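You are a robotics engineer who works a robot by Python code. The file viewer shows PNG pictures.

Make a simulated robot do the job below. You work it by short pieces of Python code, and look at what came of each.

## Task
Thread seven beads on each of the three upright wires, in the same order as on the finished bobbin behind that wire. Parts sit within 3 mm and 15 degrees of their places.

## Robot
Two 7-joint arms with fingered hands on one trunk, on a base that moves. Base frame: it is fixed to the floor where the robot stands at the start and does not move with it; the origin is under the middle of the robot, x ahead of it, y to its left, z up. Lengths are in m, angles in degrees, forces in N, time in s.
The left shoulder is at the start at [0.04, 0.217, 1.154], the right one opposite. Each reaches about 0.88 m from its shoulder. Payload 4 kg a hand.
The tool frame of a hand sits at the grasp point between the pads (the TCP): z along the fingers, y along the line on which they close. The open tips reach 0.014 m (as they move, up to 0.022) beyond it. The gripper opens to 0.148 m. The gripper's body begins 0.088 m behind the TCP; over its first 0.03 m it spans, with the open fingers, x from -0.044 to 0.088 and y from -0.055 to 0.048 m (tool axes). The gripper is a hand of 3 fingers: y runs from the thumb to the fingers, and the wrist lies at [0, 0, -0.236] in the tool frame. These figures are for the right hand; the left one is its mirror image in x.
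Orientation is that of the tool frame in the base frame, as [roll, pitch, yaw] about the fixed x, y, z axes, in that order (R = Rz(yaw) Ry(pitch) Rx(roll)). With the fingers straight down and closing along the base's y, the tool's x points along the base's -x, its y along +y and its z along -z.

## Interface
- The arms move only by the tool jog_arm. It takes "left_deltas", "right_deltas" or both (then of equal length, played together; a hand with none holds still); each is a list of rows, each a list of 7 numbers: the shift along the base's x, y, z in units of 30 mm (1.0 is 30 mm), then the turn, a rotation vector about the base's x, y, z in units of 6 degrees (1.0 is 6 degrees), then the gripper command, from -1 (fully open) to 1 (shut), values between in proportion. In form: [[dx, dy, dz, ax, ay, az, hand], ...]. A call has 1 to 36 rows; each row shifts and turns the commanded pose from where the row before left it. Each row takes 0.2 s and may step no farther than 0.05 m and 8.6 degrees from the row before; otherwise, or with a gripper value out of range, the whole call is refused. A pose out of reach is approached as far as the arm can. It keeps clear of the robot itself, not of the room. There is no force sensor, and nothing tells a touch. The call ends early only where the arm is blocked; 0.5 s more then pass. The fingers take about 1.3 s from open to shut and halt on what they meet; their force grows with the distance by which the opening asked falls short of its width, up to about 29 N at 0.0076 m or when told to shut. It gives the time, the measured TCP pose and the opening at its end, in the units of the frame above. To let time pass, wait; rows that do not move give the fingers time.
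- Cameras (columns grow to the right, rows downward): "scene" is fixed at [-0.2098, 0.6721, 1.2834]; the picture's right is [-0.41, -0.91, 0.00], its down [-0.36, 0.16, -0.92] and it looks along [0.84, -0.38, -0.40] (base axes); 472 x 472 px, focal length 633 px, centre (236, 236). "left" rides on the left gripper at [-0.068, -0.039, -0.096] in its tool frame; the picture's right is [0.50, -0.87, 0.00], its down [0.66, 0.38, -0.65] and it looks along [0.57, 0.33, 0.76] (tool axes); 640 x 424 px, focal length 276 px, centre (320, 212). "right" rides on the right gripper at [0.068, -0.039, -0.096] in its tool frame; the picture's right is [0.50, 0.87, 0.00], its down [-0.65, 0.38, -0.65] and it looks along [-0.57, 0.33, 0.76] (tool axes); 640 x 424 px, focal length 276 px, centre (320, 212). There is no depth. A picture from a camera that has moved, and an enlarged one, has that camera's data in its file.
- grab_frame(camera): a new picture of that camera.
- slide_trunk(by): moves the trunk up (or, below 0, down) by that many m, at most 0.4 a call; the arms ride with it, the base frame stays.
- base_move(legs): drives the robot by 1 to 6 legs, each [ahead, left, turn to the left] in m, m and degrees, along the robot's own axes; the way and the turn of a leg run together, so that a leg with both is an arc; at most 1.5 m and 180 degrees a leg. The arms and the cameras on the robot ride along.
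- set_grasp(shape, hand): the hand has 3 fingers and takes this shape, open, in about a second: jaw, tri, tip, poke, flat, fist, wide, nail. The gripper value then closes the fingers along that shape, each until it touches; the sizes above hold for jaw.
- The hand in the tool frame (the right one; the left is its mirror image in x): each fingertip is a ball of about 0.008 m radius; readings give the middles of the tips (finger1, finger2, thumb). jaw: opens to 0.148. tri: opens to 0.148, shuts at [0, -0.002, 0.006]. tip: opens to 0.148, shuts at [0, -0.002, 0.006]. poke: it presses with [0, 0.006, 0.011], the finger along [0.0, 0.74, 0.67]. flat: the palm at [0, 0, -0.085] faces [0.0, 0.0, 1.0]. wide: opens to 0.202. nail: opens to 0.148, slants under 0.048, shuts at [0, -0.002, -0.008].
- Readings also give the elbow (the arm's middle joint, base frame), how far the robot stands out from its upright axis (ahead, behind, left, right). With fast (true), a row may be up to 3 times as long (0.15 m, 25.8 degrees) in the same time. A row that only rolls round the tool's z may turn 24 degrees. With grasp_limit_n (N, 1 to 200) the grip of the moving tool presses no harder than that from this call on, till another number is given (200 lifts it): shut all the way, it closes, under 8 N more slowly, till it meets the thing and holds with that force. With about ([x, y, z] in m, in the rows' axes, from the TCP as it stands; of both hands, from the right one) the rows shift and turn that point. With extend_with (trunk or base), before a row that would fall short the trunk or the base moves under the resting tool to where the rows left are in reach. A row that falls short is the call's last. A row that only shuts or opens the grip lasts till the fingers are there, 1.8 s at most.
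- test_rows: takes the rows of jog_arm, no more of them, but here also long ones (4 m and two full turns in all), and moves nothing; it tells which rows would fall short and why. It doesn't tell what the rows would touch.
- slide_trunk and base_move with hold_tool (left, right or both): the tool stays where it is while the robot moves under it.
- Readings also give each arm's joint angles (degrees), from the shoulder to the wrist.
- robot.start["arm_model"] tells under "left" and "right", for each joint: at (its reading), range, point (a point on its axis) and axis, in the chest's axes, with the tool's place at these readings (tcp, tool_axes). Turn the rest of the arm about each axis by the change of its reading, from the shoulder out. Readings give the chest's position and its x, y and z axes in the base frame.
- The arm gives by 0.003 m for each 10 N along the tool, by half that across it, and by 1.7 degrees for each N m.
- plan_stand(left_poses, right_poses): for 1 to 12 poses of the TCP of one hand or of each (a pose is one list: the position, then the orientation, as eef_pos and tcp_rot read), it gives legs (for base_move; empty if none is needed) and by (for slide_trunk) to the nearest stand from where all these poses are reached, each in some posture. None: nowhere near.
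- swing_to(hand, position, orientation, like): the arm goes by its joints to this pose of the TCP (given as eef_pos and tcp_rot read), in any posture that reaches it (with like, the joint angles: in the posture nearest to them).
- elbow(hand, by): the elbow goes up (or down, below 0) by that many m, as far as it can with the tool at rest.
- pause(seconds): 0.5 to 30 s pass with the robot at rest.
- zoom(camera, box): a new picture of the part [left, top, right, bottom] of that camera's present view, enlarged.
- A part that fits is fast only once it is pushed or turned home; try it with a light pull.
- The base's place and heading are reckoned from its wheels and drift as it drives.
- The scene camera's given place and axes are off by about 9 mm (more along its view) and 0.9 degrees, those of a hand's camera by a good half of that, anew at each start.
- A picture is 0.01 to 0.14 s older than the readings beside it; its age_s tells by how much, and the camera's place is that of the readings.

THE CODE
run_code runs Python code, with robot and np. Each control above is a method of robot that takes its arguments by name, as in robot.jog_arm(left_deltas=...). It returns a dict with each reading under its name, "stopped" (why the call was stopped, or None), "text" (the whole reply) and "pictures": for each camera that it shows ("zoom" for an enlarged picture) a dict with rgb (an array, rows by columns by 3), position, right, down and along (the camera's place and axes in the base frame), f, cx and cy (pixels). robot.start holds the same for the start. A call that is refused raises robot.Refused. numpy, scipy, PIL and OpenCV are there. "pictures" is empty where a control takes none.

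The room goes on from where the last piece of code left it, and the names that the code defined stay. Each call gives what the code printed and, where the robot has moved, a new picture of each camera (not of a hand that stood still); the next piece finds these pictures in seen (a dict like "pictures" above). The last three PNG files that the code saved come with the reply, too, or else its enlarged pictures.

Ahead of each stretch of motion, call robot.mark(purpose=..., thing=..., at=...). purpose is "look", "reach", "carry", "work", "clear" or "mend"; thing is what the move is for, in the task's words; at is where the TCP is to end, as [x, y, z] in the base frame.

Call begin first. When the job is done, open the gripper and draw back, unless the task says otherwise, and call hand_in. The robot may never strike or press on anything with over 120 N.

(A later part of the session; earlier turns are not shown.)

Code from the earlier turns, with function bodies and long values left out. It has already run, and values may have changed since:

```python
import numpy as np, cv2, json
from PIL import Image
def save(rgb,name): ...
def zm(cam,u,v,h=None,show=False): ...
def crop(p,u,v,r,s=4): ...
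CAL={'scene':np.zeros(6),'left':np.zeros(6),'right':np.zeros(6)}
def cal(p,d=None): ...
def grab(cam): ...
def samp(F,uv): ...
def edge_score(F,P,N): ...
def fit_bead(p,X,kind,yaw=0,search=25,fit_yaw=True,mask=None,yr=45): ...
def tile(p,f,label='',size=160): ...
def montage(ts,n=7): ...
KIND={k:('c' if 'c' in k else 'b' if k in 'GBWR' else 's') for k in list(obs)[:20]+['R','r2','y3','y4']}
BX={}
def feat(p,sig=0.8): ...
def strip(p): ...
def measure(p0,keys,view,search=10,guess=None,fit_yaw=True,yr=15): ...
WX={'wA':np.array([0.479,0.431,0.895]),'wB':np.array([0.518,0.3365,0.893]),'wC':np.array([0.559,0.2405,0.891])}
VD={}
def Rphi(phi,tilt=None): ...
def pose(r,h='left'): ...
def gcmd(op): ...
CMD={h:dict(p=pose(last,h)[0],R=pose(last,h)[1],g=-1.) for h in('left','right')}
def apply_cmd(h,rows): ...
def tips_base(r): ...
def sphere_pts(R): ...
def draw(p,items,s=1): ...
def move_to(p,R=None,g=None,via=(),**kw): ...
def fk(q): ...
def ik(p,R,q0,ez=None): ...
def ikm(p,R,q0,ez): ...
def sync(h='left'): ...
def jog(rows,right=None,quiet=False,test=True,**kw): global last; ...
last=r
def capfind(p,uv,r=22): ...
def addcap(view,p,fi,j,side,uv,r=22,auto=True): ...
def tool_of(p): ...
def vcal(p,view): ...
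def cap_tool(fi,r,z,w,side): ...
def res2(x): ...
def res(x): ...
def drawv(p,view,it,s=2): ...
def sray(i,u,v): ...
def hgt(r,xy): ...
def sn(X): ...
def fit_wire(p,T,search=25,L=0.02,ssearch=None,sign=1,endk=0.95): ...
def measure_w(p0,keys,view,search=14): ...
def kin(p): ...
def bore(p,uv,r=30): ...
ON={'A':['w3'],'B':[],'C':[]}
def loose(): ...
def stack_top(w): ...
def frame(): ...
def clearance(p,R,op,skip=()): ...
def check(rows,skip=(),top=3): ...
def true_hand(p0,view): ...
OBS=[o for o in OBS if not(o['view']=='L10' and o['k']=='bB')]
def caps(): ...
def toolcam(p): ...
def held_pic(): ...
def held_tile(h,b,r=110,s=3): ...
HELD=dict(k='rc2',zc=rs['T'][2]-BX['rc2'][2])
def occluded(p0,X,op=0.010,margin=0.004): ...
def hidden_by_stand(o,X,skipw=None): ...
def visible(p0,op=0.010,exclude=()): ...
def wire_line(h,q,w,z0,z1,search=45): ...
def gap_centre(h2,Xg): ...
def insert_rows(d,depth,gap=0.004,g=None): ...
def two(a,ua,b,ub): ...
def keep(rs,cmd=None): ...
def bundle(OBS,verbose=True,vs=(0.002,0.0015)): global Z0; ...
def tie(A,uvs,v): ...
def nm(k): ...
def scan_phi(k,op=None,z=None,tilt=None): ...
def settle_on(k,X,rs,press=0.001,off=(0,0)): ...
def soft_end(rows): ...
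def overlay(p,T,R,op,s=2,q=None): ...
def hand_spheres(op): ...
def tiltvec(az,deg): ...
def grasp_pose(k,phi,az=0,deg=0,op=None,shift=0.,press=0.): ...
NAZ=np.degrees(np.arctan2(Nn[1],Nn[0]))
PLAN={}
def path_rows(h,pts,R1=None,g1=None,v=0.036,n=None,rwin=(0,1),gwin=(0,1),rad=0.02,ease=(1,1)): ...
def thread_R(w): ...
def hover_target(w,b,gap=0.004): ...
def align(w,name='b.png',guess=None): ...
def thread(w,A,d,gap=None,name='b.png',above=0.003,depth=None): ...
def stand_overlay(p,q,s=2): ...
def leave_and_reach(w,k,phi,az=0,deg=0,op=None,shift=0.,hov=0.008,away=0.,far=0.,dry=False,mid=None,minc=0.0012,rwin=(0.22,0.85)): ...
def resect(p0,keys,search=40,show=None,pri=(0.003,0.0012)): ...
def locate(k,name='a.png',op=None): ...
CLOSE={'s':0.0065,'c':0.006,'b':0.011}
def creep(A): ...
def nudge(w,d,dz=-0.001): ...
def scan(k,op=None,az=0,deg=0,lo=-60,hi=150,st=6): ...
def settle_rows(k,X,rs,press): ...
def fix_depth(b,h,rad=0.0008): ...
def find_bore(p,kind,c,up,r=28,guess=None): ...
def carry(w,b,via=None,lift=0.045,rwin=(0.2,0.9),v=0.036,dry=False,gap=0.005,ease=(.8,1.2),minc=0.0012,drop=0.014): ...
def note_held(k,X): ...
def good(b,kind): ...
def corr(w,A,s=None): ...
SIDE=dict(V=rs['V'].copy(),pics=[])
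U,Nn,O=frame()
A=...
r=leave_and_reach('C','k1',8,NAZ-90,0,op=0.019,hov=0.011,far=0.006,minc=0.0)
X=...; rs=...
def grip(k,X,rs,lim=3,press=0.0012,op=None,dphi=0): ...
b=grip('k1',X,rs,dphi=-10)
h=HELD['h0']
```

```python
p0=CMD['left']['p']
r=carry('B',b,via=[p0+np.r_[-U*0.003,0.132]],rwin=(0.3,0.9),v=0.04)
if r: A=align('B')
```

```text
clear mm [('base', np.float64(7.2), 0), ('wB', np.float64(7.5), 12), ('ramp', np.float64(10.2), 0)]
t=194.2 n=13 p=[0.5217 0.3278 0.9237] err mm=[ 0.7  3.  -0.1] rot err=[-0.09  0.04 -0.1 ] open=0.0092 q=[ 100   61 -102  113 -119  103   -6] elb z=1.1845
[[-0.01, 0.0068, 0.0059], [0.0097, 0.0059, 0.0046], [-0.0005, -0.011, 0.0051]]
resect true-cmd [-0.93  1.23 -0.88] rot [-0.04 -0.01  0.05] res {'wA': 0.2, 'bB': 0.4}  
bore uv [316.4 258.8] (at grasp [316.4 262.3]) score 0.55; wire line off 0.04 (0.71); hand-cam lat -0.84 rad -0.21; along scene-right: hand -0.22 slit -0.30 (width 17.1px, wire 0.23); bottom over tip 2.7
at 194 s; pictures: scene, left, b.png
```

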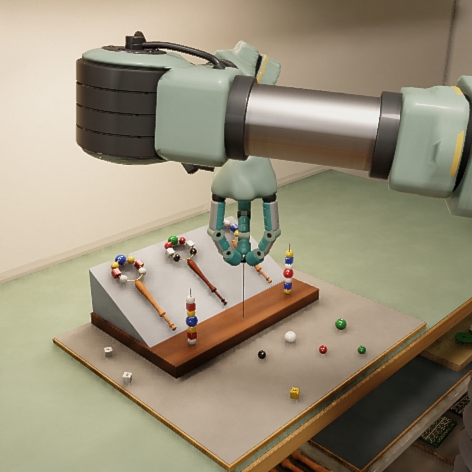

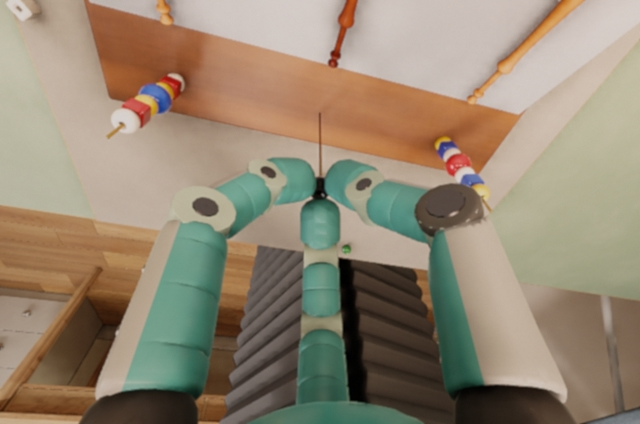

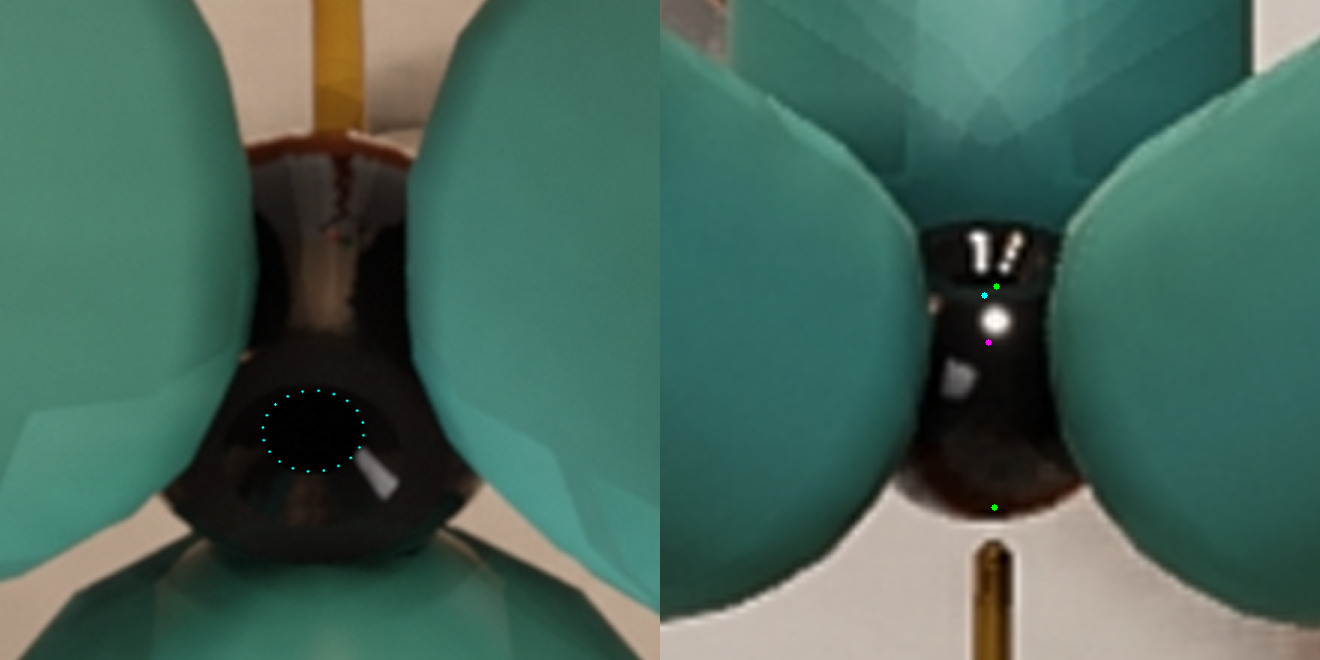

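```python
A['zb']+=0.0005
thread('B',A,corr('B',A),above=0.0035)
```

```text
clear mm [('base', np.float64(2.6), 11), ('ramp', np.float64(13.8), 11), ('bobbins', np.float64(15.2), 11)]
shift [ 0.47 -0.44] depth 85.6
t=197.2 n=12 p=[0.5209 0.3251 0.8383] err mm=[-0.6  0.8  0. ] rot err=[-0.05  0.13 -0.1 ] open=0.0098 q=[  89   60 -104  111 -123   91    0] elb z=1.145
[[-0.0102, 0.0051, 0.0053], [0.0097, 0.0059, 0.0046], [-0.0005, -0.011, 0.0051]]
at 197 s; pictures: scene, left, b.png
```

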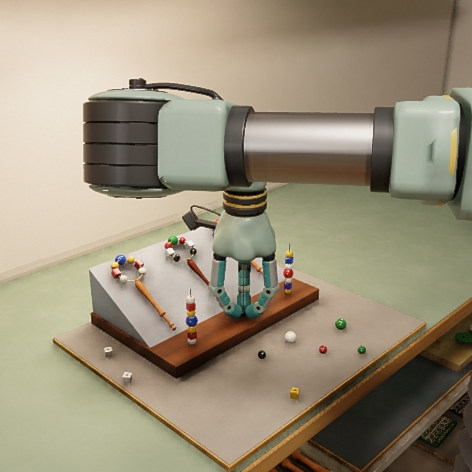

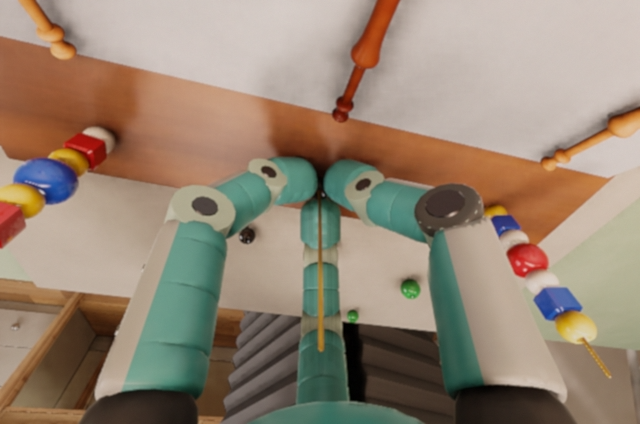

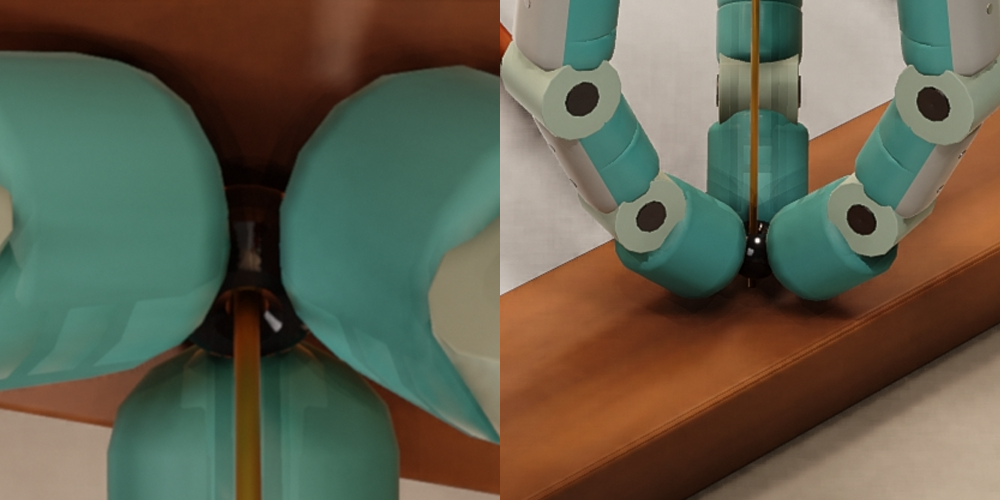

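```python
bundle(OBS,verbose=False); U,Nn,O=frame()
Vs=VD[SIDE['view']]
ims=[stand_overlay(h,cal(h,CAL['left']+Vs),2) for h in SIDE['pics']]
save(ims[0],'a.png'); save(ims[1],'b.png'); print(sn(BX['r2']),sn(BX['wc2']))
sc=grab('scene'); h2=zm('scene',110,325,45); h2['cam']='scene'; save(stand_overlay(h2,cal(h2),2),'c.png')
```

```text
[-0.1744  0.1185  0.0048] [0.1789 0.0833 0.005 ]
at 197 s; pictures: a.png, b.png, c.png
```

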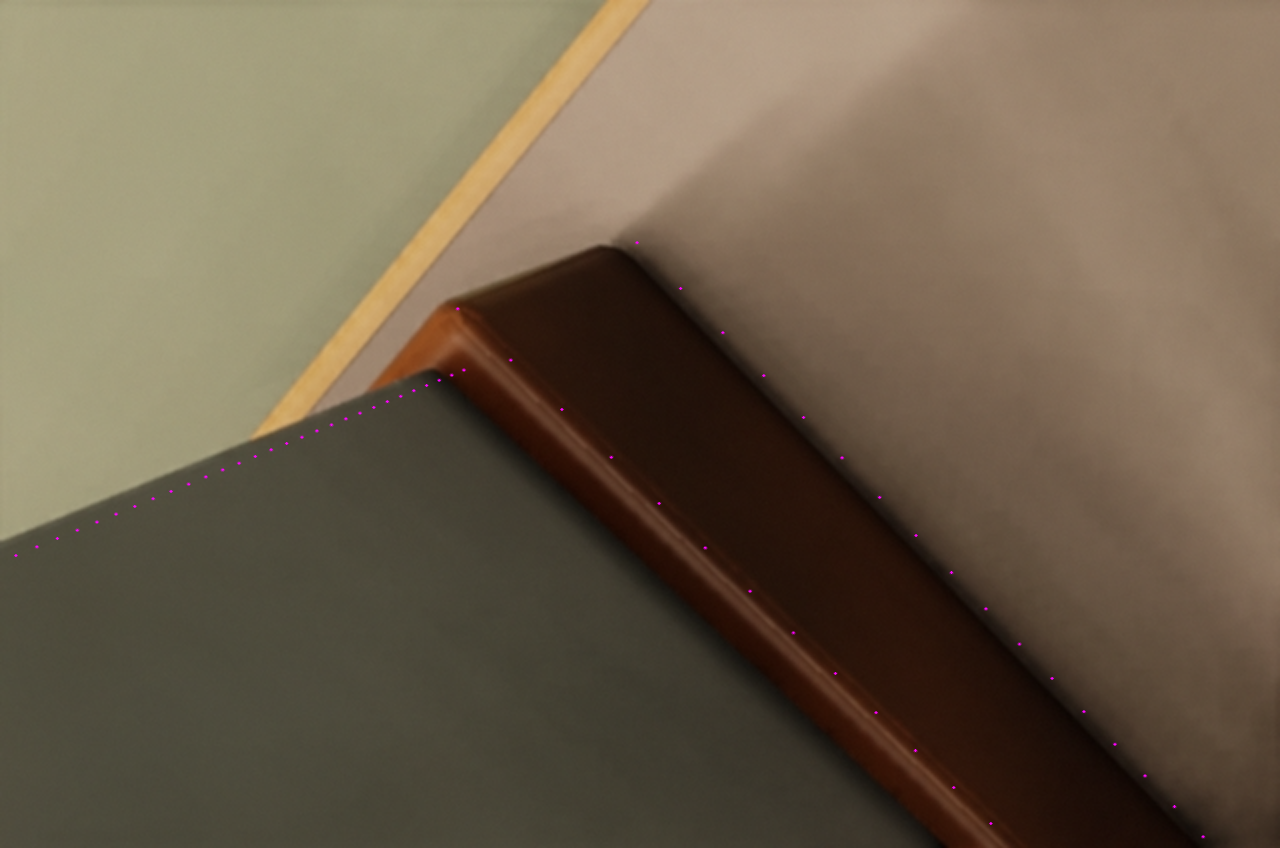

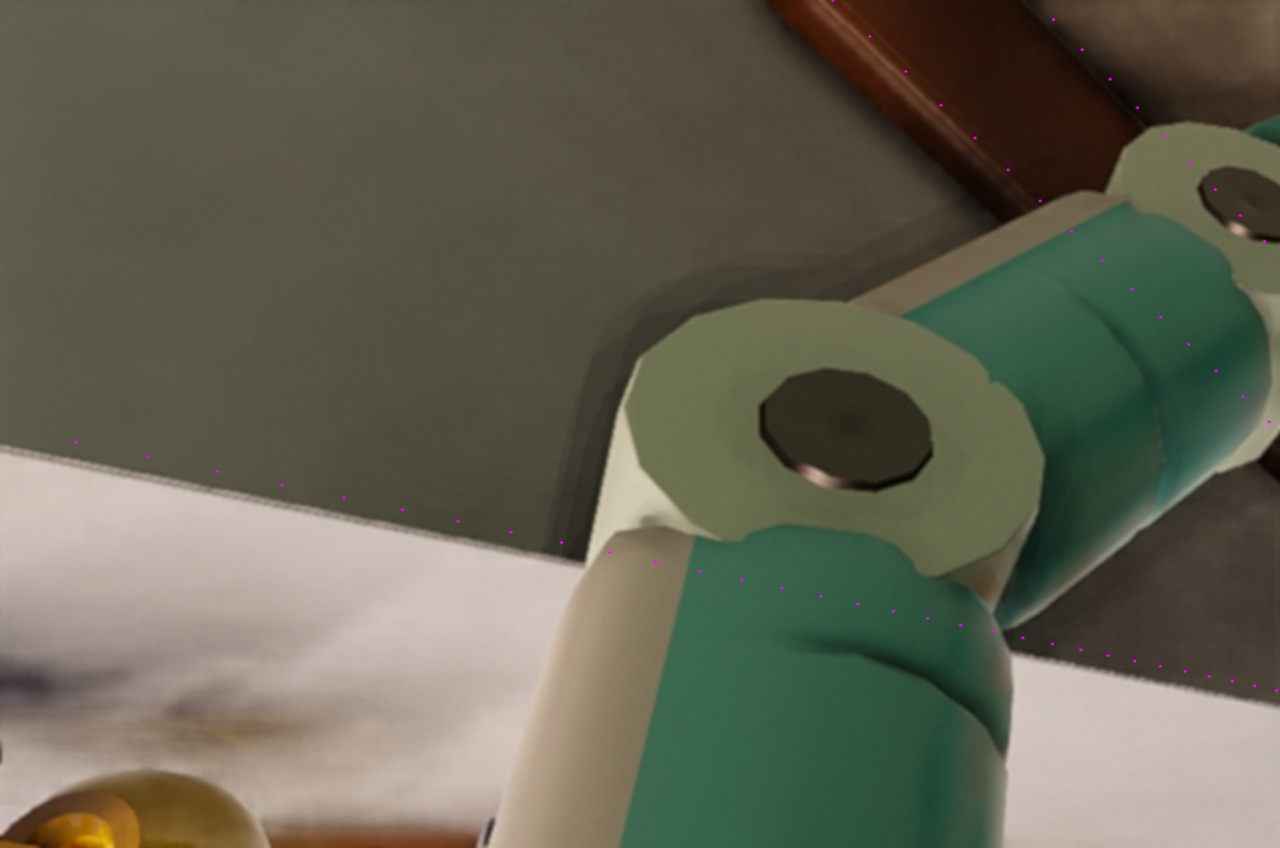

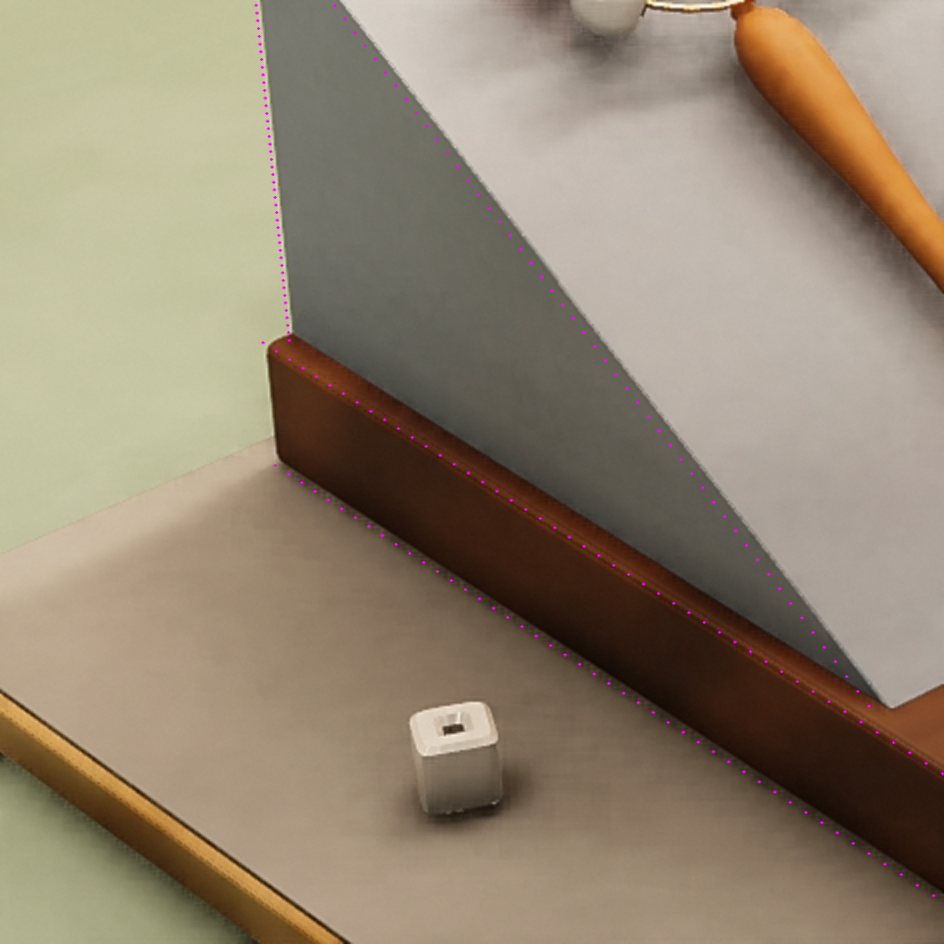

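```python
def clearance(p,R,op,skip=()):
    Hs=hand_spheres(op); X=p+R.apply(Hs[:,:3]); rr=Hs[:,3]; out={}
    U,Nn,O=frame(); s=(X[:,:2]-O)@U; n=(X[:,:2]-O)@Nn; h=X[:,2]-Z0
    out['base']=(np.linalg.norm(np.maximum(np.stack([abs(s)-.1493,np.maximum(-.025-n,n-.169),h-.02],1),0),axis=1)-rr).min()
    a=np.arctan2(.071,.131); up_=(h-.02)*np.cos(a)-(n-.036)*np.sin(a)
    out['ramp']=(np.linalg.norm(np.maximum(np.stack([abs(s)-.1456,n-.167,up_],1),0),axis=1)-rr).min()
    out['bobbins']=(np.linalg.norm(np.maximum(np.stack([abs(s)-.13,n-.167,up_-.018,.036-n],1),0),axis=1)-rr).min()
    for w in 'ABC':
        if 'w'+w in skip: continue
        d=np.linalg.norm(X[:,:2]-WX['w'+w][:2],axis=1)
        c=(np.hypot(d,np.maximum(X[:,2]-WX['w'+w][2],0))-rr-.0007).min()
        if ON[w]: c=min(c,(np.hypot(np.maximum(d-.0083,0),np.maximum(X[:,2]-stack_top(w),0))-rr).min())
        out['w'+w]=c
    for k in loose():
        if k not in skip: out[k]=(np.linalg.norm(X-BX[k],axis=1)-rr).min()-{'s':.006,'b':.0085,'c':.008}[KIND[k]]
    return out
scan('wc2',0.020,lo=44,hi=68,st=3); scan('wc2',0.020,NAZ+90-20,2,lo=44,hi=68,st=3)
r=leave_and_reach('B','wc2',55,NAZ+90-20,1.5,op=0.020,hov=0.013,away=0.003,far=0.010,minc=0.0)
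if r: X,rs=locate('wc2')
```

```text
wc2 44:ramp -8 | 47:ramp -6 | 50:ramp -3 | 53:ramp -1 | 56:base 1 | 59:base -1 | 62:base -2 | 65:ramp -3
wc2 44:ramp -6 | 47:ramp -4 | 50:ramp -2 | 53:ramp 0 | 56:base 2 | 59:base 0 | 62:base -1 | 65:base -2
clear mm [('wB', np.float64(1.6), 0), ('base', np.float64(4.1), 0), ('ramp', np.float64(4.6), 15)]
t=201.9 n=16 p=[0.534  0.5269 0.8288] err mm=[0.7 0.2 1.1] rot err=[-0.19  0.29  0.09] open=0.0205 q=[  91   71 -108   82 -111   87  -20] elb z=1.1492
resect true-cmd [1.87 0.23 1.97] rot [ 0.01 -0.04  0.07] res {'G': 0.5, 'W': 1.3, 'yc': 1.0, 'wc1': 1.0, 'wc2': 0.9}  
wc2 bead - hand [ -1.86  -3.86 -23.65] bead - model [-0.08 -0.06  0.  ] yaw -5
at 202 s; pictures: scene, left, a.png
```

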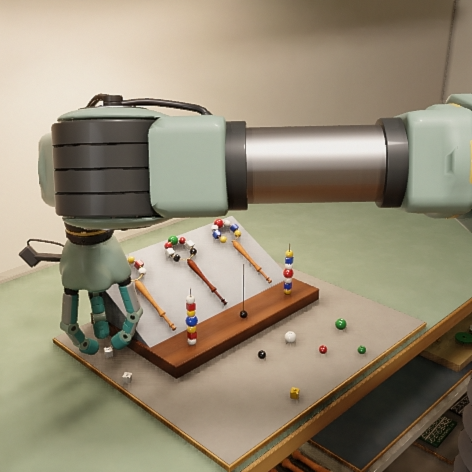

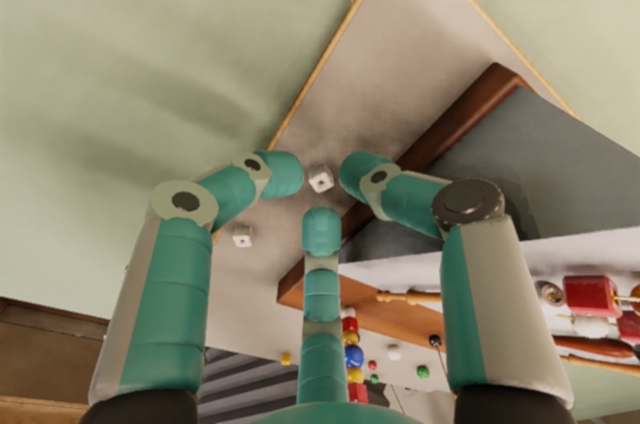

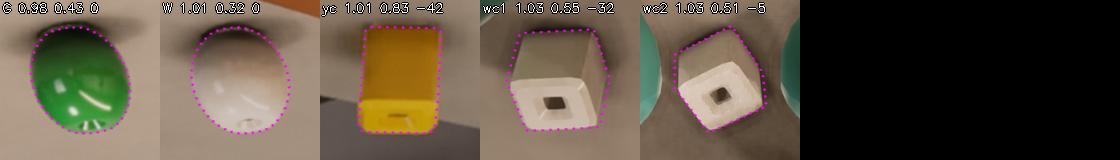

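```python
def grip(k,X,rs,lim=3,press=0.0012,op=None,dphi=0,off=(0,0)):
    PLAN['phi']+=dphi; rows=settle_rows(k,X+np.r_[off,0],rs,press)
    for r_,f in zip(rows,(.45,.45,.1)): r_[5]=dphi*f/6
    robot.mark(purpose='reach',thing=nm(k),at=(CMD['left']['p']+np.sum(rows,0)[:3]*0.03).tolist())
    jog(rows+[[0,0,0,0,0,0,rows[-1][6]],[0,0,0,0,0,0,gcmd(op or CLOSE[KIND[k]])]],grasp_limit_n=lim); print(last['left_fingertips'])
    return note_held(k,X)
keep(rs); b=grip('wc2',X,rs,press=0.0004,off=(-0.0008,0.0001))
```

```text
settle [ -2.1  -3.5 -15.4]
t=203.9 n=6 p=[0.532  0.5249 0.8143] err mm=[0.8 1.7 2. ] rot err=[-0.19  0.29  0.09] open=0.0119 q=[  89   71 -108   83 -111   84  -18] elb z=1.1416
[[-0.0129, 0.0074, 0.0052], [0.0115, 0.0061, 0.0046], [-0.0003, -0.0119, 0.0053]]
centre in tool [-0.23 -2.1   7.52] bore [-0.82 -0.77  3.6 ] [327.4 263.7] expected [346.4 262.7] 0.44
at 204 s; pictures: scene, left, b.png
```

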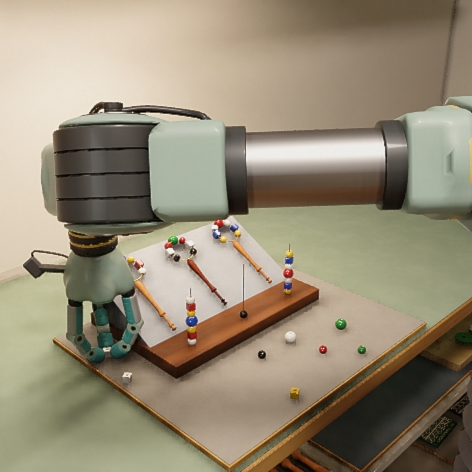

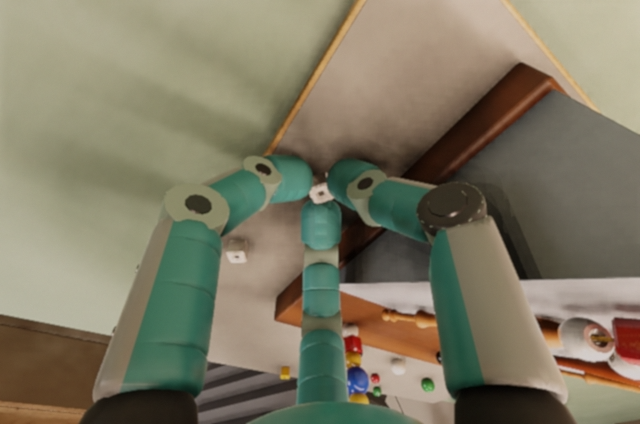

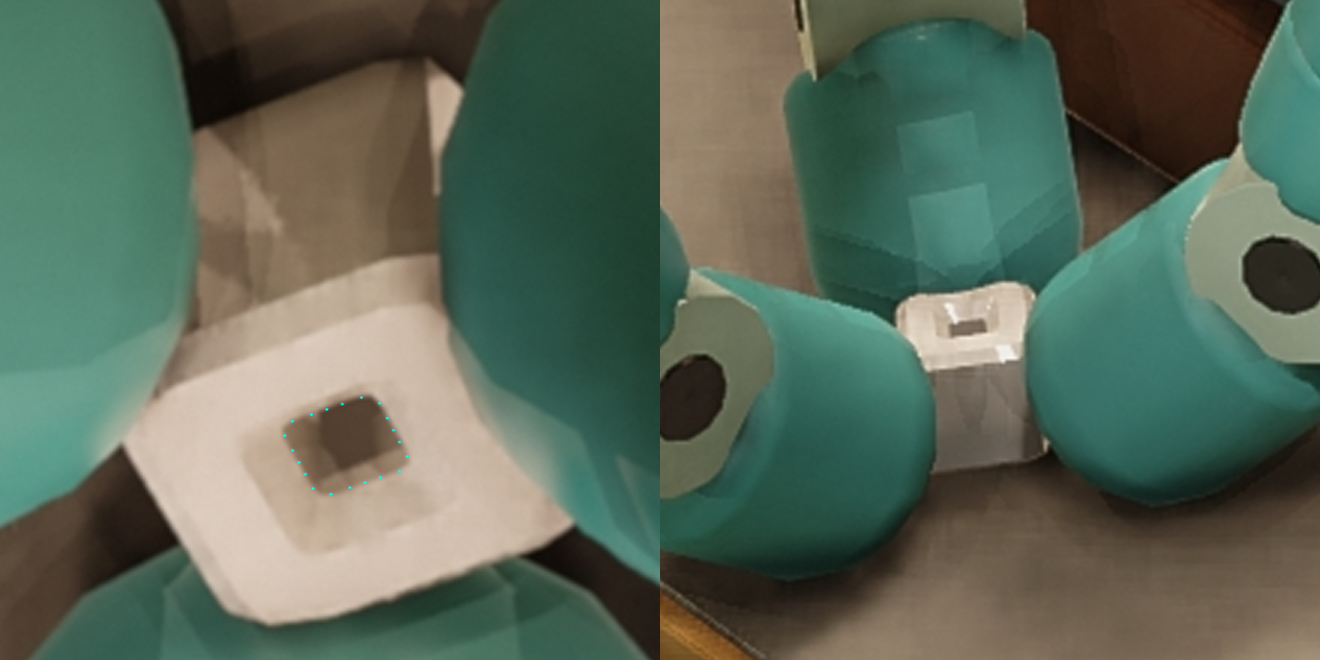

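```python
HELD['c']=np.array([-0.0003,-0.0006,0.0081]); b=find_bore(HELD['h0'],'c',HELD['c'],HELD['up']); HELD['b0']=b
p0=CMD['left']['p']
r=carry('B',b,via=[p0+np.r_[U*0.008,0.06],p0+np.r_[-U*0.012-Nn*0.012,0.13]],rwin=(0.3,0.9),v=0.04)
if r: A=align('B')
```

```text
clear mm [('ramp', np.float64(4.7), 0), ('base', np.float64(5.5), 0), ('wB', np.float64(7.8), 12)]
t=206.8 n=13 p=[0.5211 0.3266 0.924 ] err mm=[ 0.3  1.1 -0. ] rot err=[ 0.07 -0.07  0.1 ] open=0.0088 q=[ 100   62 -101  112 -118  102   -7] elb z=1.1843
[[-0.012, 0.0063, 0.0055], [0.0114, 0.0052, 0.0057], [-0.0004, -0.0123, 0.0064]]
resect true-cmd [ 0.4   0.64 -0.16] rot [ 0. -0.  0.] res {'wA': 0.0}  
bore uv [330.7 255.3] (at grasp [327.5 263.8]) score 0.53; wire line off -0.43 (0.69); hand-cam lat 1.17 rad 1.37; along scene-right: hand -0.66 slit -1.38 (width 29.9px, wire 0.23); bottom over tip 3.8
at 207 s; pictures: scene, left, b.png
```

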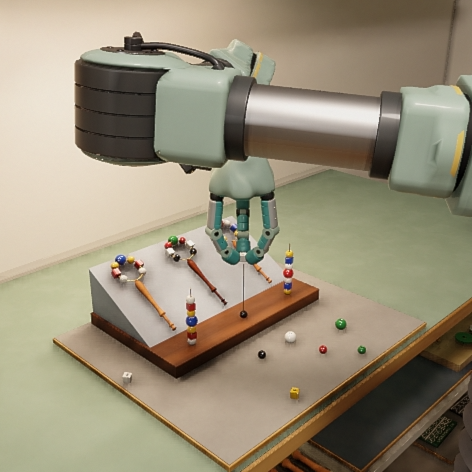

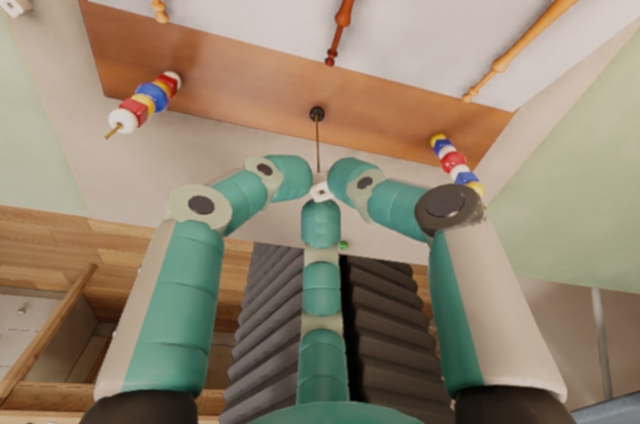

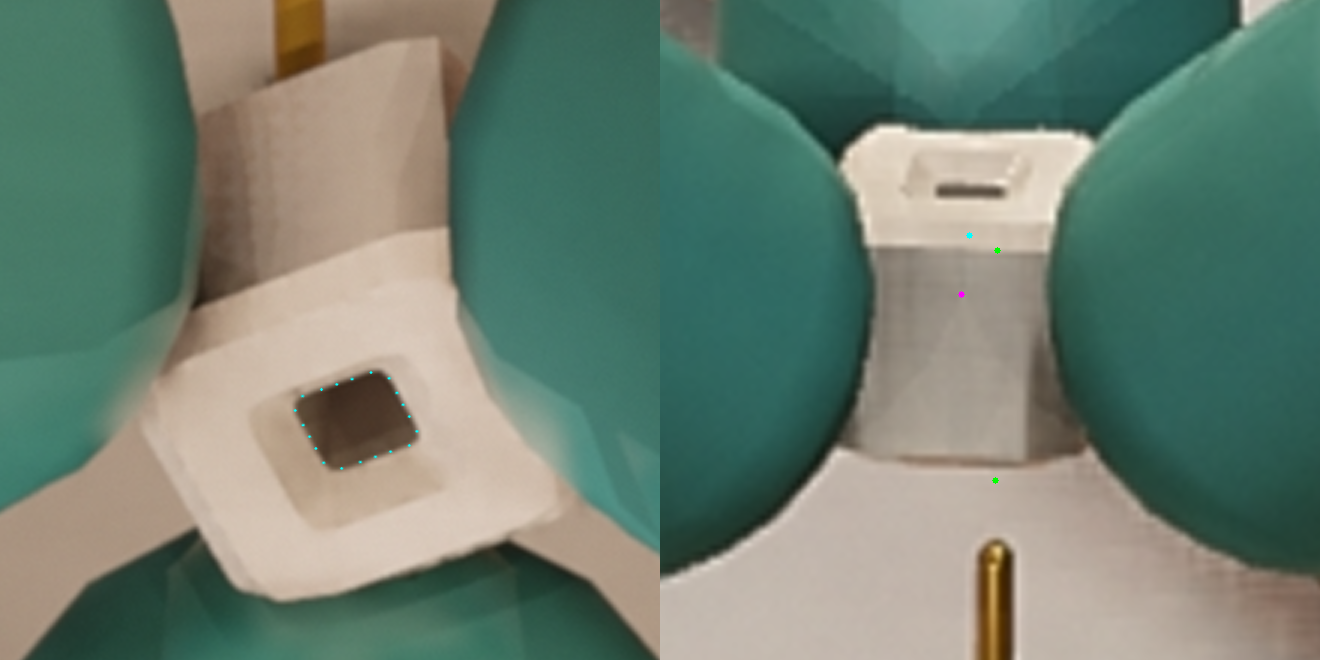

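```python
A['zb']+=0.0012
d=two(A['s_px'](970,193),A['sl'],A['d']@A['lat'],A['lat']); print(d)
thread('B',A,d*0.88,above=0.0035)
```

```text
[0.00218787 0.00018002]
clear mm [('base', np.float64(10.5), 10), ('bobbins', np.float64(22.0), 10), ('ramp', np.float64(22.2), 10)]
shift [-1.93 -0.16] depth 77.9
t=209.3 n=11 p=[0.5192 0.3272 0.846 ] err mm=[ 0.3  1.9 -0.2] rot err=[-0.15 -0.07  0.01] open=0.0096 q=[  89   61 -102  111 -122   92   -2] elb z=1.1449
[[-0.0109, 0.0058, 0.0061], [0.0114, 0.0052, 0.0057], [-0.0004, -0.0123, 0.0064]]
at 209 s; pictures: scene, left, b.png
```

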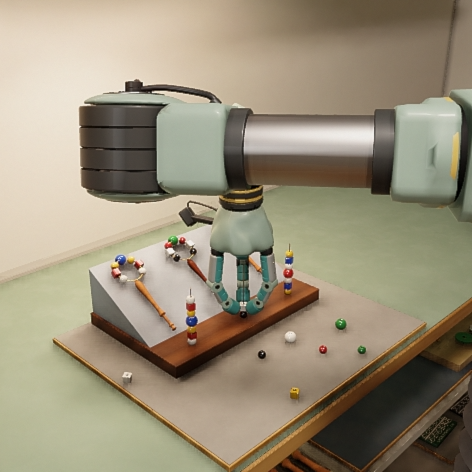

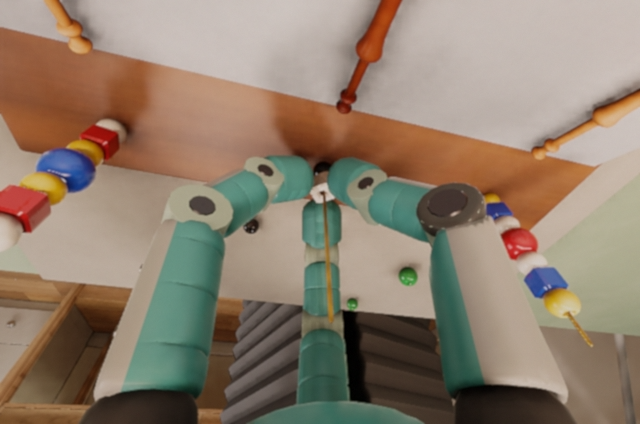

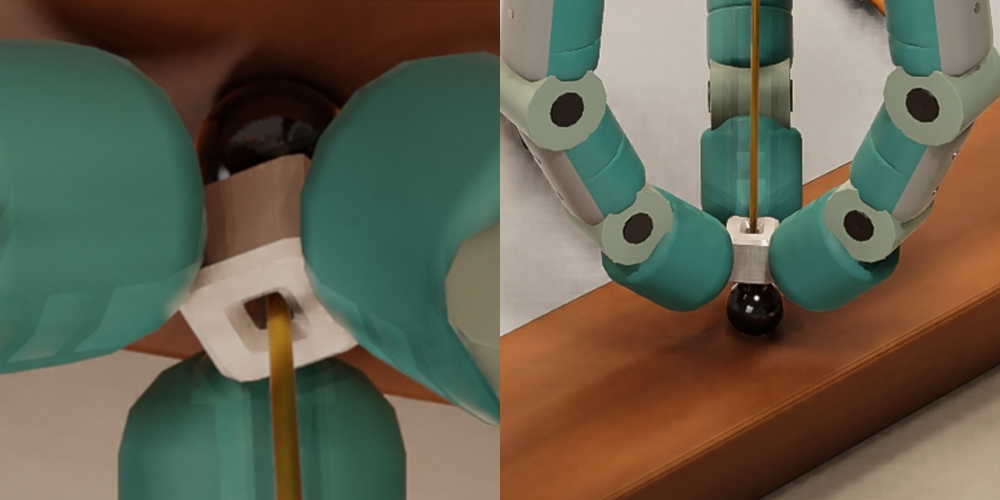

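```python
scan('r1',0.02,lo=5,hi=50,st=5)
r=leave_and_reach('B','r1',30,op=0.02,hov=0.010,minc=0.0)
if r: X,rs=locate('r1')
```

```text
r1 5:W 13 | 10:W 15 | 15:W 17 | 20:W 19 | 25:W 22 | 30:wB 19 | 35:wB 17 | 40:g 16 | 45:g 14
clear mm [('wB', np.float64(2.4), 0), ('base', np.float64(11.6), 0), ('bobbins', np.float64(16.9), 0)]
t=213.5 n=13 p=[0.4207 0.2512 0.8234] err mm=[-0.4  0.6 -0.8] rot err=[-0.12  0.19  0.1 ] open=0.0203 q=[  86   58 -106  135 -133   93   21] elb z=1.129
resect true-cmd [-0.36  0.06  0.41] rot [-0.01 -0.01  0.05] res {'G': 1.0, 'g': 0.3, 'W': 0.5, 'r1': 0.6}  
r1 bead - hand [  0.31  -0.04 -18.81] bead - model [-0.05  0.02  0.  ] yaw 0
at 213 s; pictures: scene, left, a.png
```

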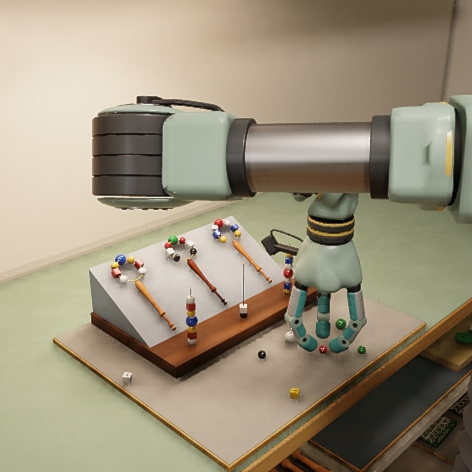

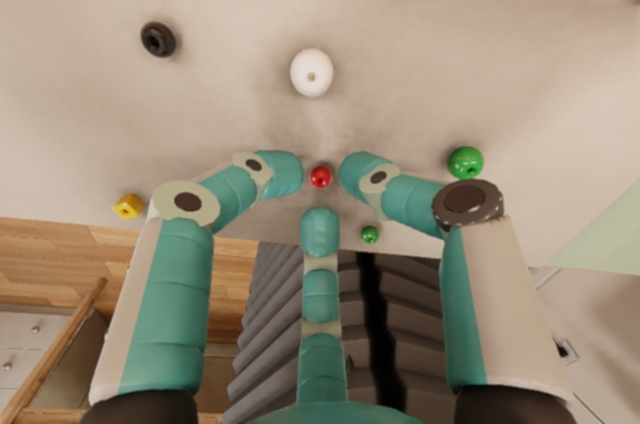

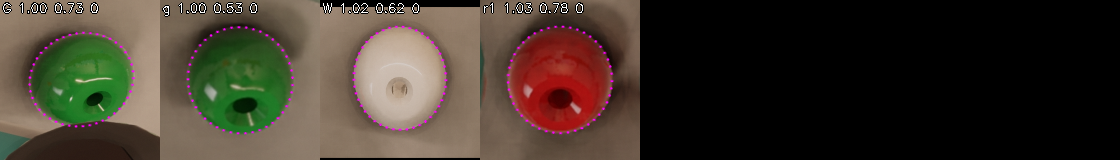

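```python
_vis=visible
def visible(p0,op=0.010,exclude=()):
    ks=_vis(p0,op,exclude)
    if np.linalg.norm(CMD['left']['p'][:2]-WX['wB'][:2])<0.01 and CMD['left']['p'][2]>0.91 and 'g' not in ks: ks.append('g')
    return ks
keep(rs); b=grip('r1',X,rs)
if good(b,'s'):
    save(np.asarray(Image.open('b.png')),'a.png'); r=carry('B',b)
    if r: A=align('B')
```

```text
settle [  0.2  -0.  -11.6]
t=215.2 n=5 p=[0.4202 0.2512 0.8123] err mm=[-1.1  0.7 -0.3] rot err=[-0.12  0.19  0.1 ] open=0.0121 q=[  84   58 -107  134 -135   92   22] elb z=1.1238
[[-0.0098, 0.0054, 0.0046], [0.0096, 0.0057, 0.0049], [0.0, -0.012, 0.005]]
resect true-cmd [-0.52  1.31  0.92] rot [0.01 0.09 0.07] res {'g': 1.1, 'W': 0.3, 'k2': 0.7, 'yc': 1.5}  
centre in tool [-0.36 -0.99  7.34] bore [-0.36 -0.99  3.64] [332.7 266.3] expected [324.  258.3] 0.46
clear mm [('wB', np.float64(8.0), 9), ('g', np.float64(22.5), 0), ('W', np.float64(24.5), 0)]
t=217.5 n=10 p=[0.5207 0.3268 0.9247] err mm=[0.3 1.2 1.6] rot err=[0.26 0.32 0.  ] open=0.0108 q=[ 102   61 -104  113 -118  102   -6] elb z=1.1908
[[-0.0082, 0.0059, 0.0049], [0.0096, 0.0057, 0.0049], [0.0003, -0.0114, 0.0052]]
resect true-cmd [-0.22  0.2   1.48] rot [-0.02 -0.01  0.01] res {'wA': 0.0, 'g': 0.2}  
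bore uv [329.2 264.3] (at grasp [332.7 266.3]) score 0.55; wire line off 0.32 (0.69); hand-cam lat -0.15 rad -0.24; along scene-right: hand 0.13 slit 0.20 (width 19.1px, wire 0.23); bottom over tip 5.2
at 218 s; pictures: scene, left, a.png, b.png
```

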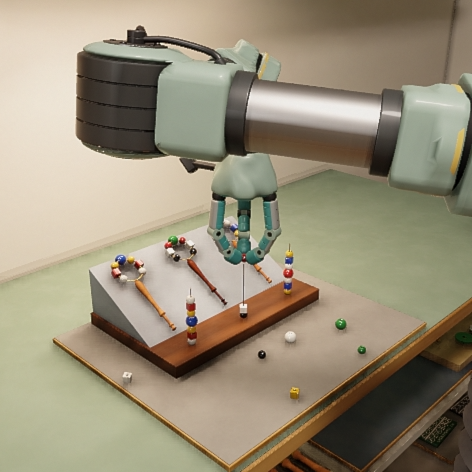

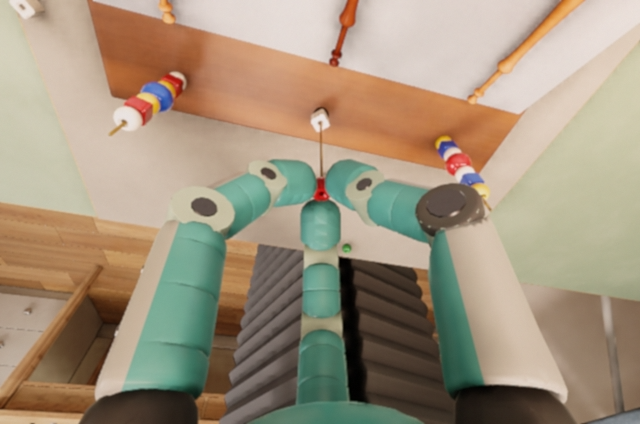

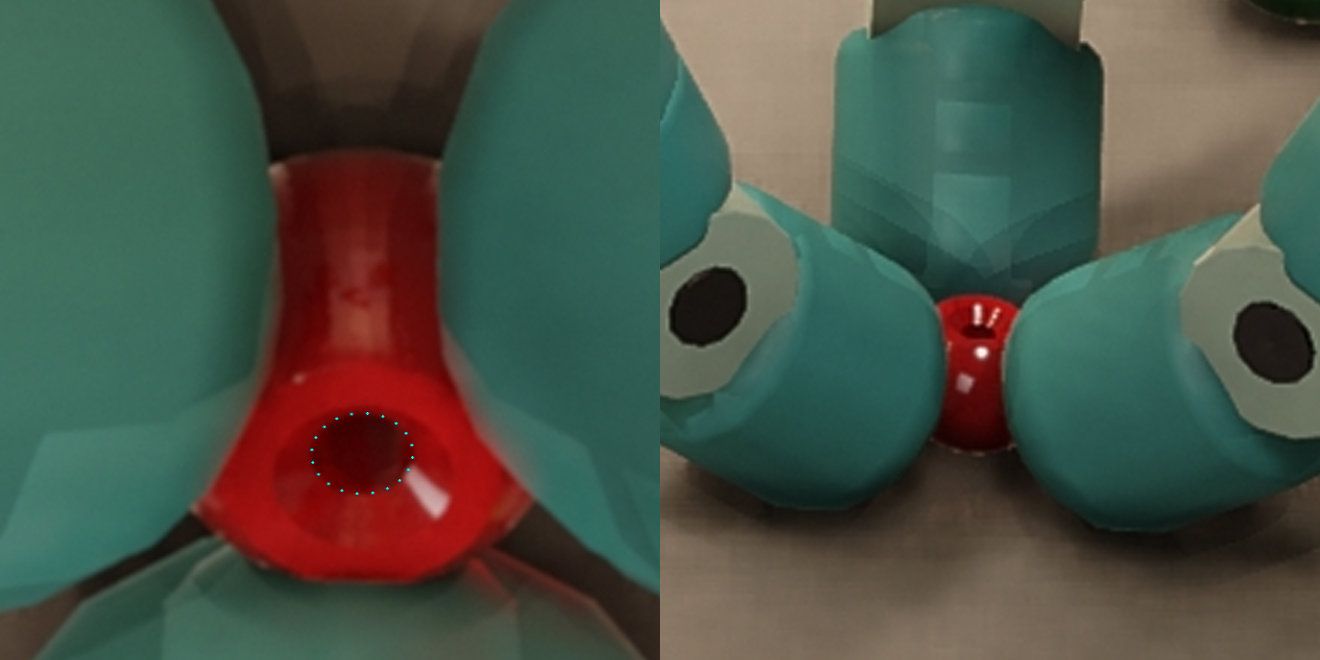

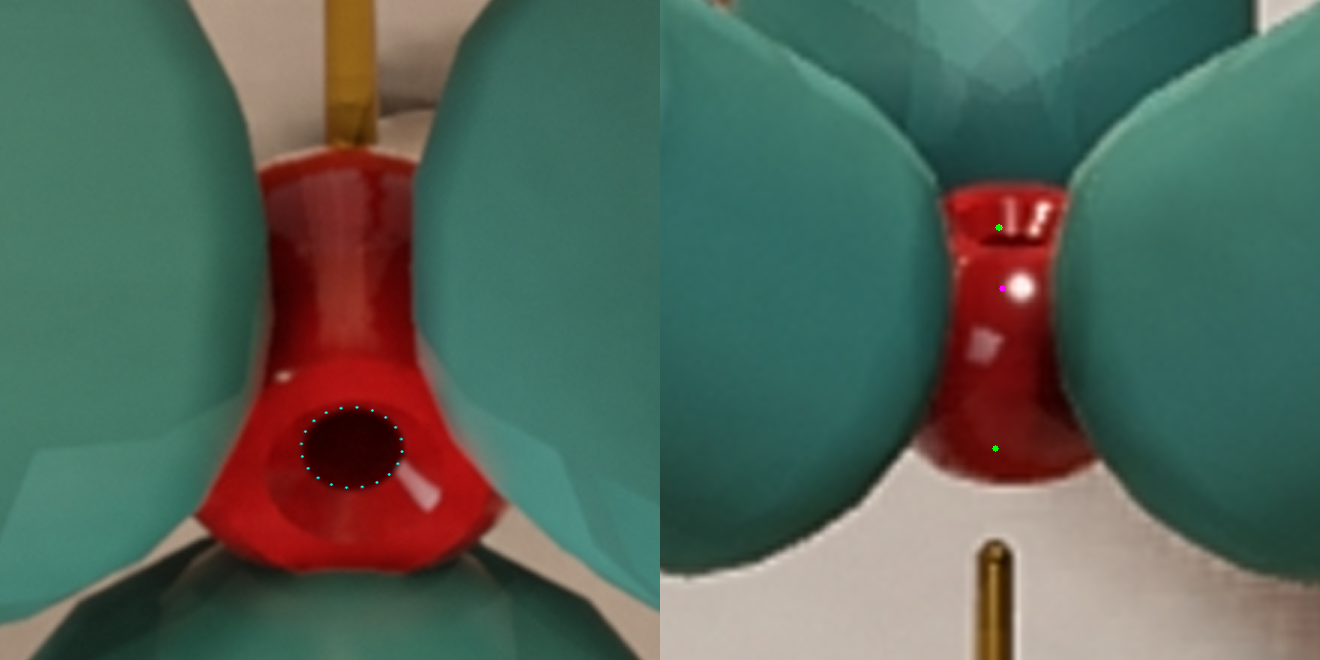

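```python
print(HELD['k'], A['s2'] if 's2' in A else None)
r=thread('B',A,corr('B',A),above=0.0035)
print(ON)
```

```text
r1 0.00020322438605478005
clear mm [('base', np.float64(19.7), 9), ('bobbins', np.float64(24.1), 9), ('ramp', np.float64(28.9), 9)]
shift [ 0.38 -0.05] depth 68.0
t=220.1 n=10 p=[0.521  0.3274 0.8556] err mm=[0.3 1.8 0.6] rot err=[0.26 0.32 0.  ] open=0.0106 q=[  92   60 -105  112 -122   93   -1] elb z=1.1548
[[-0.0082, 0.0059, 0.0049], [0.0103, 0.0076, 0.0056], [0.0003, -0.0114, 0.0052]]
{'A': ['w3', 'rc2', 'y2', 'B', 'y3', 'rc1', 'w4'], 'B': ['k1', 'wc2'], 'C': ['y4', 'bc1', 'w2', 'R', 'w1', 'bc2', 'y1']}
at 220 s; pictures: scene, left, b.png
```

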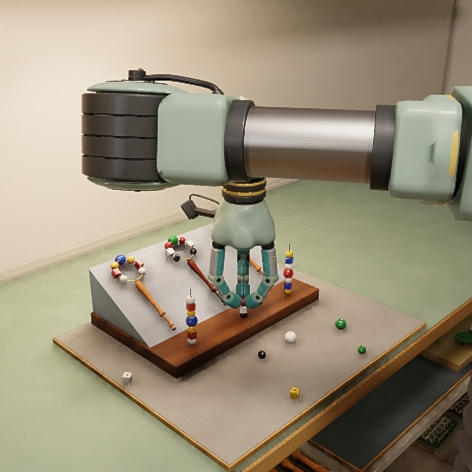

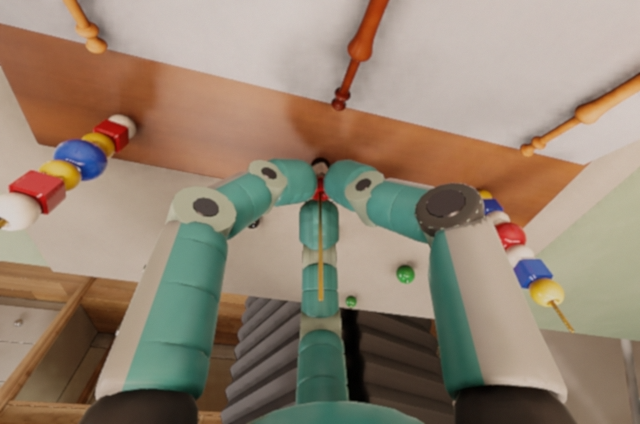

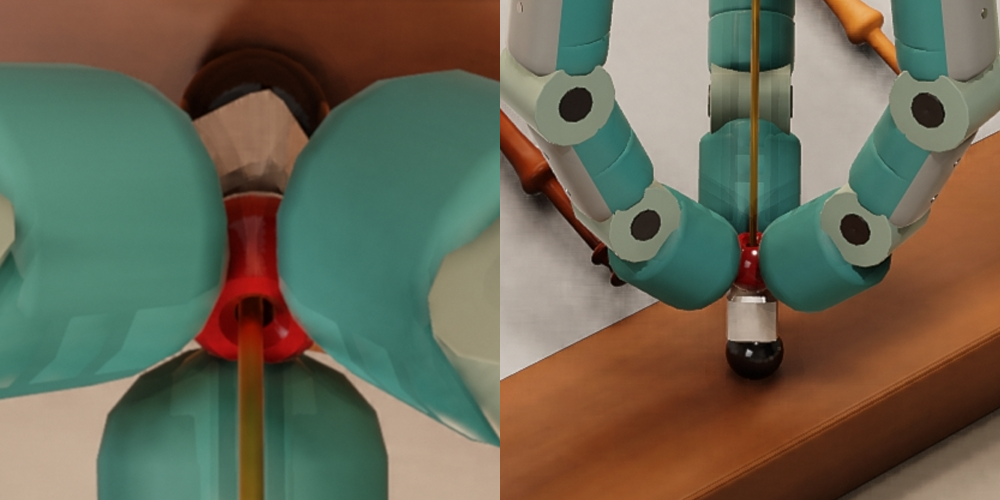

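```python
import inspect
print({k:np.round(v,4) for k,v in BX.items()})
scan('G',0.024)
```

```text
{'w1': array([0.4763, 0.1037, 0.8058]), 'w2': array([0.5085, 0.1421, 0.8058]), 'w3': array([0.4377, 0.1613, 0.8058]), 'G': array([0.4647, 0.1938, 0.8083]), 'g': array([0.399 , 0.202 , 0.8058]), 'y1': array([0.3941, 0.2416, 0.8058]), 'r1': array([0.4211, 0.2506, 0.8058]), 'rc1': array([0.5553, 0.1438, 0.806 ]), 'k1': array([0.595 , 0.1579, 0.8058]), 'B': array([0.5186, 0.2046, 0.8083]), 'bc1': array([0.5043, 0.2444, 0.806 ]), 'W': array([0.463 , 0.2789, 0.8083]), 'rc2': array([0.4394, 0.2985, 0.806 ]), 'k2': array([0.444 , 0.3334, 0.8058]), 'y2': array([0.3756, 0.3085, 0.8058]), 'yc': array([0.3509, 0.3338, 0.806 ]), 'w4': array([0.3919, 0.4271, 0.8058]), 'bc2': array([0.3775, 0.4493, 0.806 ]), 'wc1': array([0.4657, 0.5148, 0.806 ]), 'wc2': array([0.5334, 0.5231, 0.806 ]), 'y3': array([0.5916, 0.5471, 0.8058]), 'y4': array([0.3032, 0.4227, 0.8058]), 'R': array([0.6586, 0.1842, 0.8083]), 'r2': array([0.6951, 0.2071, 0.8058])}
G -60:r1 25 | -54:r1 24 | -48:r1 24 | -42:r1 25 | -36:r1 27 | -30:g 24 | -24:g 22 | -18:g 21 | -12:g 20 | -6:g 19 | 0:wC 19 | 6:wC 11 | 12:wC 4 | 18:wC -1 | 24:wC -2 | 30:wC 1 | 36:wC 8 | 42:wC 15 | 48:wC 24 | 54:r1 26 | 60:r1 25 | 66:r1 24 | 72:r1 24 | 78:r1 25 | 84:r1 27 | 90:g 24 | 96:g 22 | 102:g 21 | 108:g 20 | 114:g 19 | 120:g 20 | 126:g 21 | 132:g 23 | 138:g 25 | 144:g 28
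at 220 s; pictures: none, as the robot has not moved
```

```python
r=leave_and_reach('B','G',47,op=0.024,hov=0.012,minc=0.0)
if r: X,rs=locate('G')
```

```text
clear mm [('wB', np.float64(3.7), 0), ('bobbins', np.float64(19.0), 0), ('base', np.float64(21.1), 0)]
t=224.3 n=13 p=[0.4652 0.1941 0.8273] err mm=[0.5 0.3 1.1] rot err=[0.21 0.46 0.  ] open=0.0243 q=[  84   46 -101  126 -132   96   39] elb z=1.117
resect true-cmd [-0.27  0.27  1.33] rot [ 0.  0. -0.] res {'W': 0.0, 'G': 0.0}  
G bead - hand [  0.27  -0.27 -19.28] bead - model [-0.  0.  0.] yaw 0
at 224 s; pictures: scene, left, a.png
```

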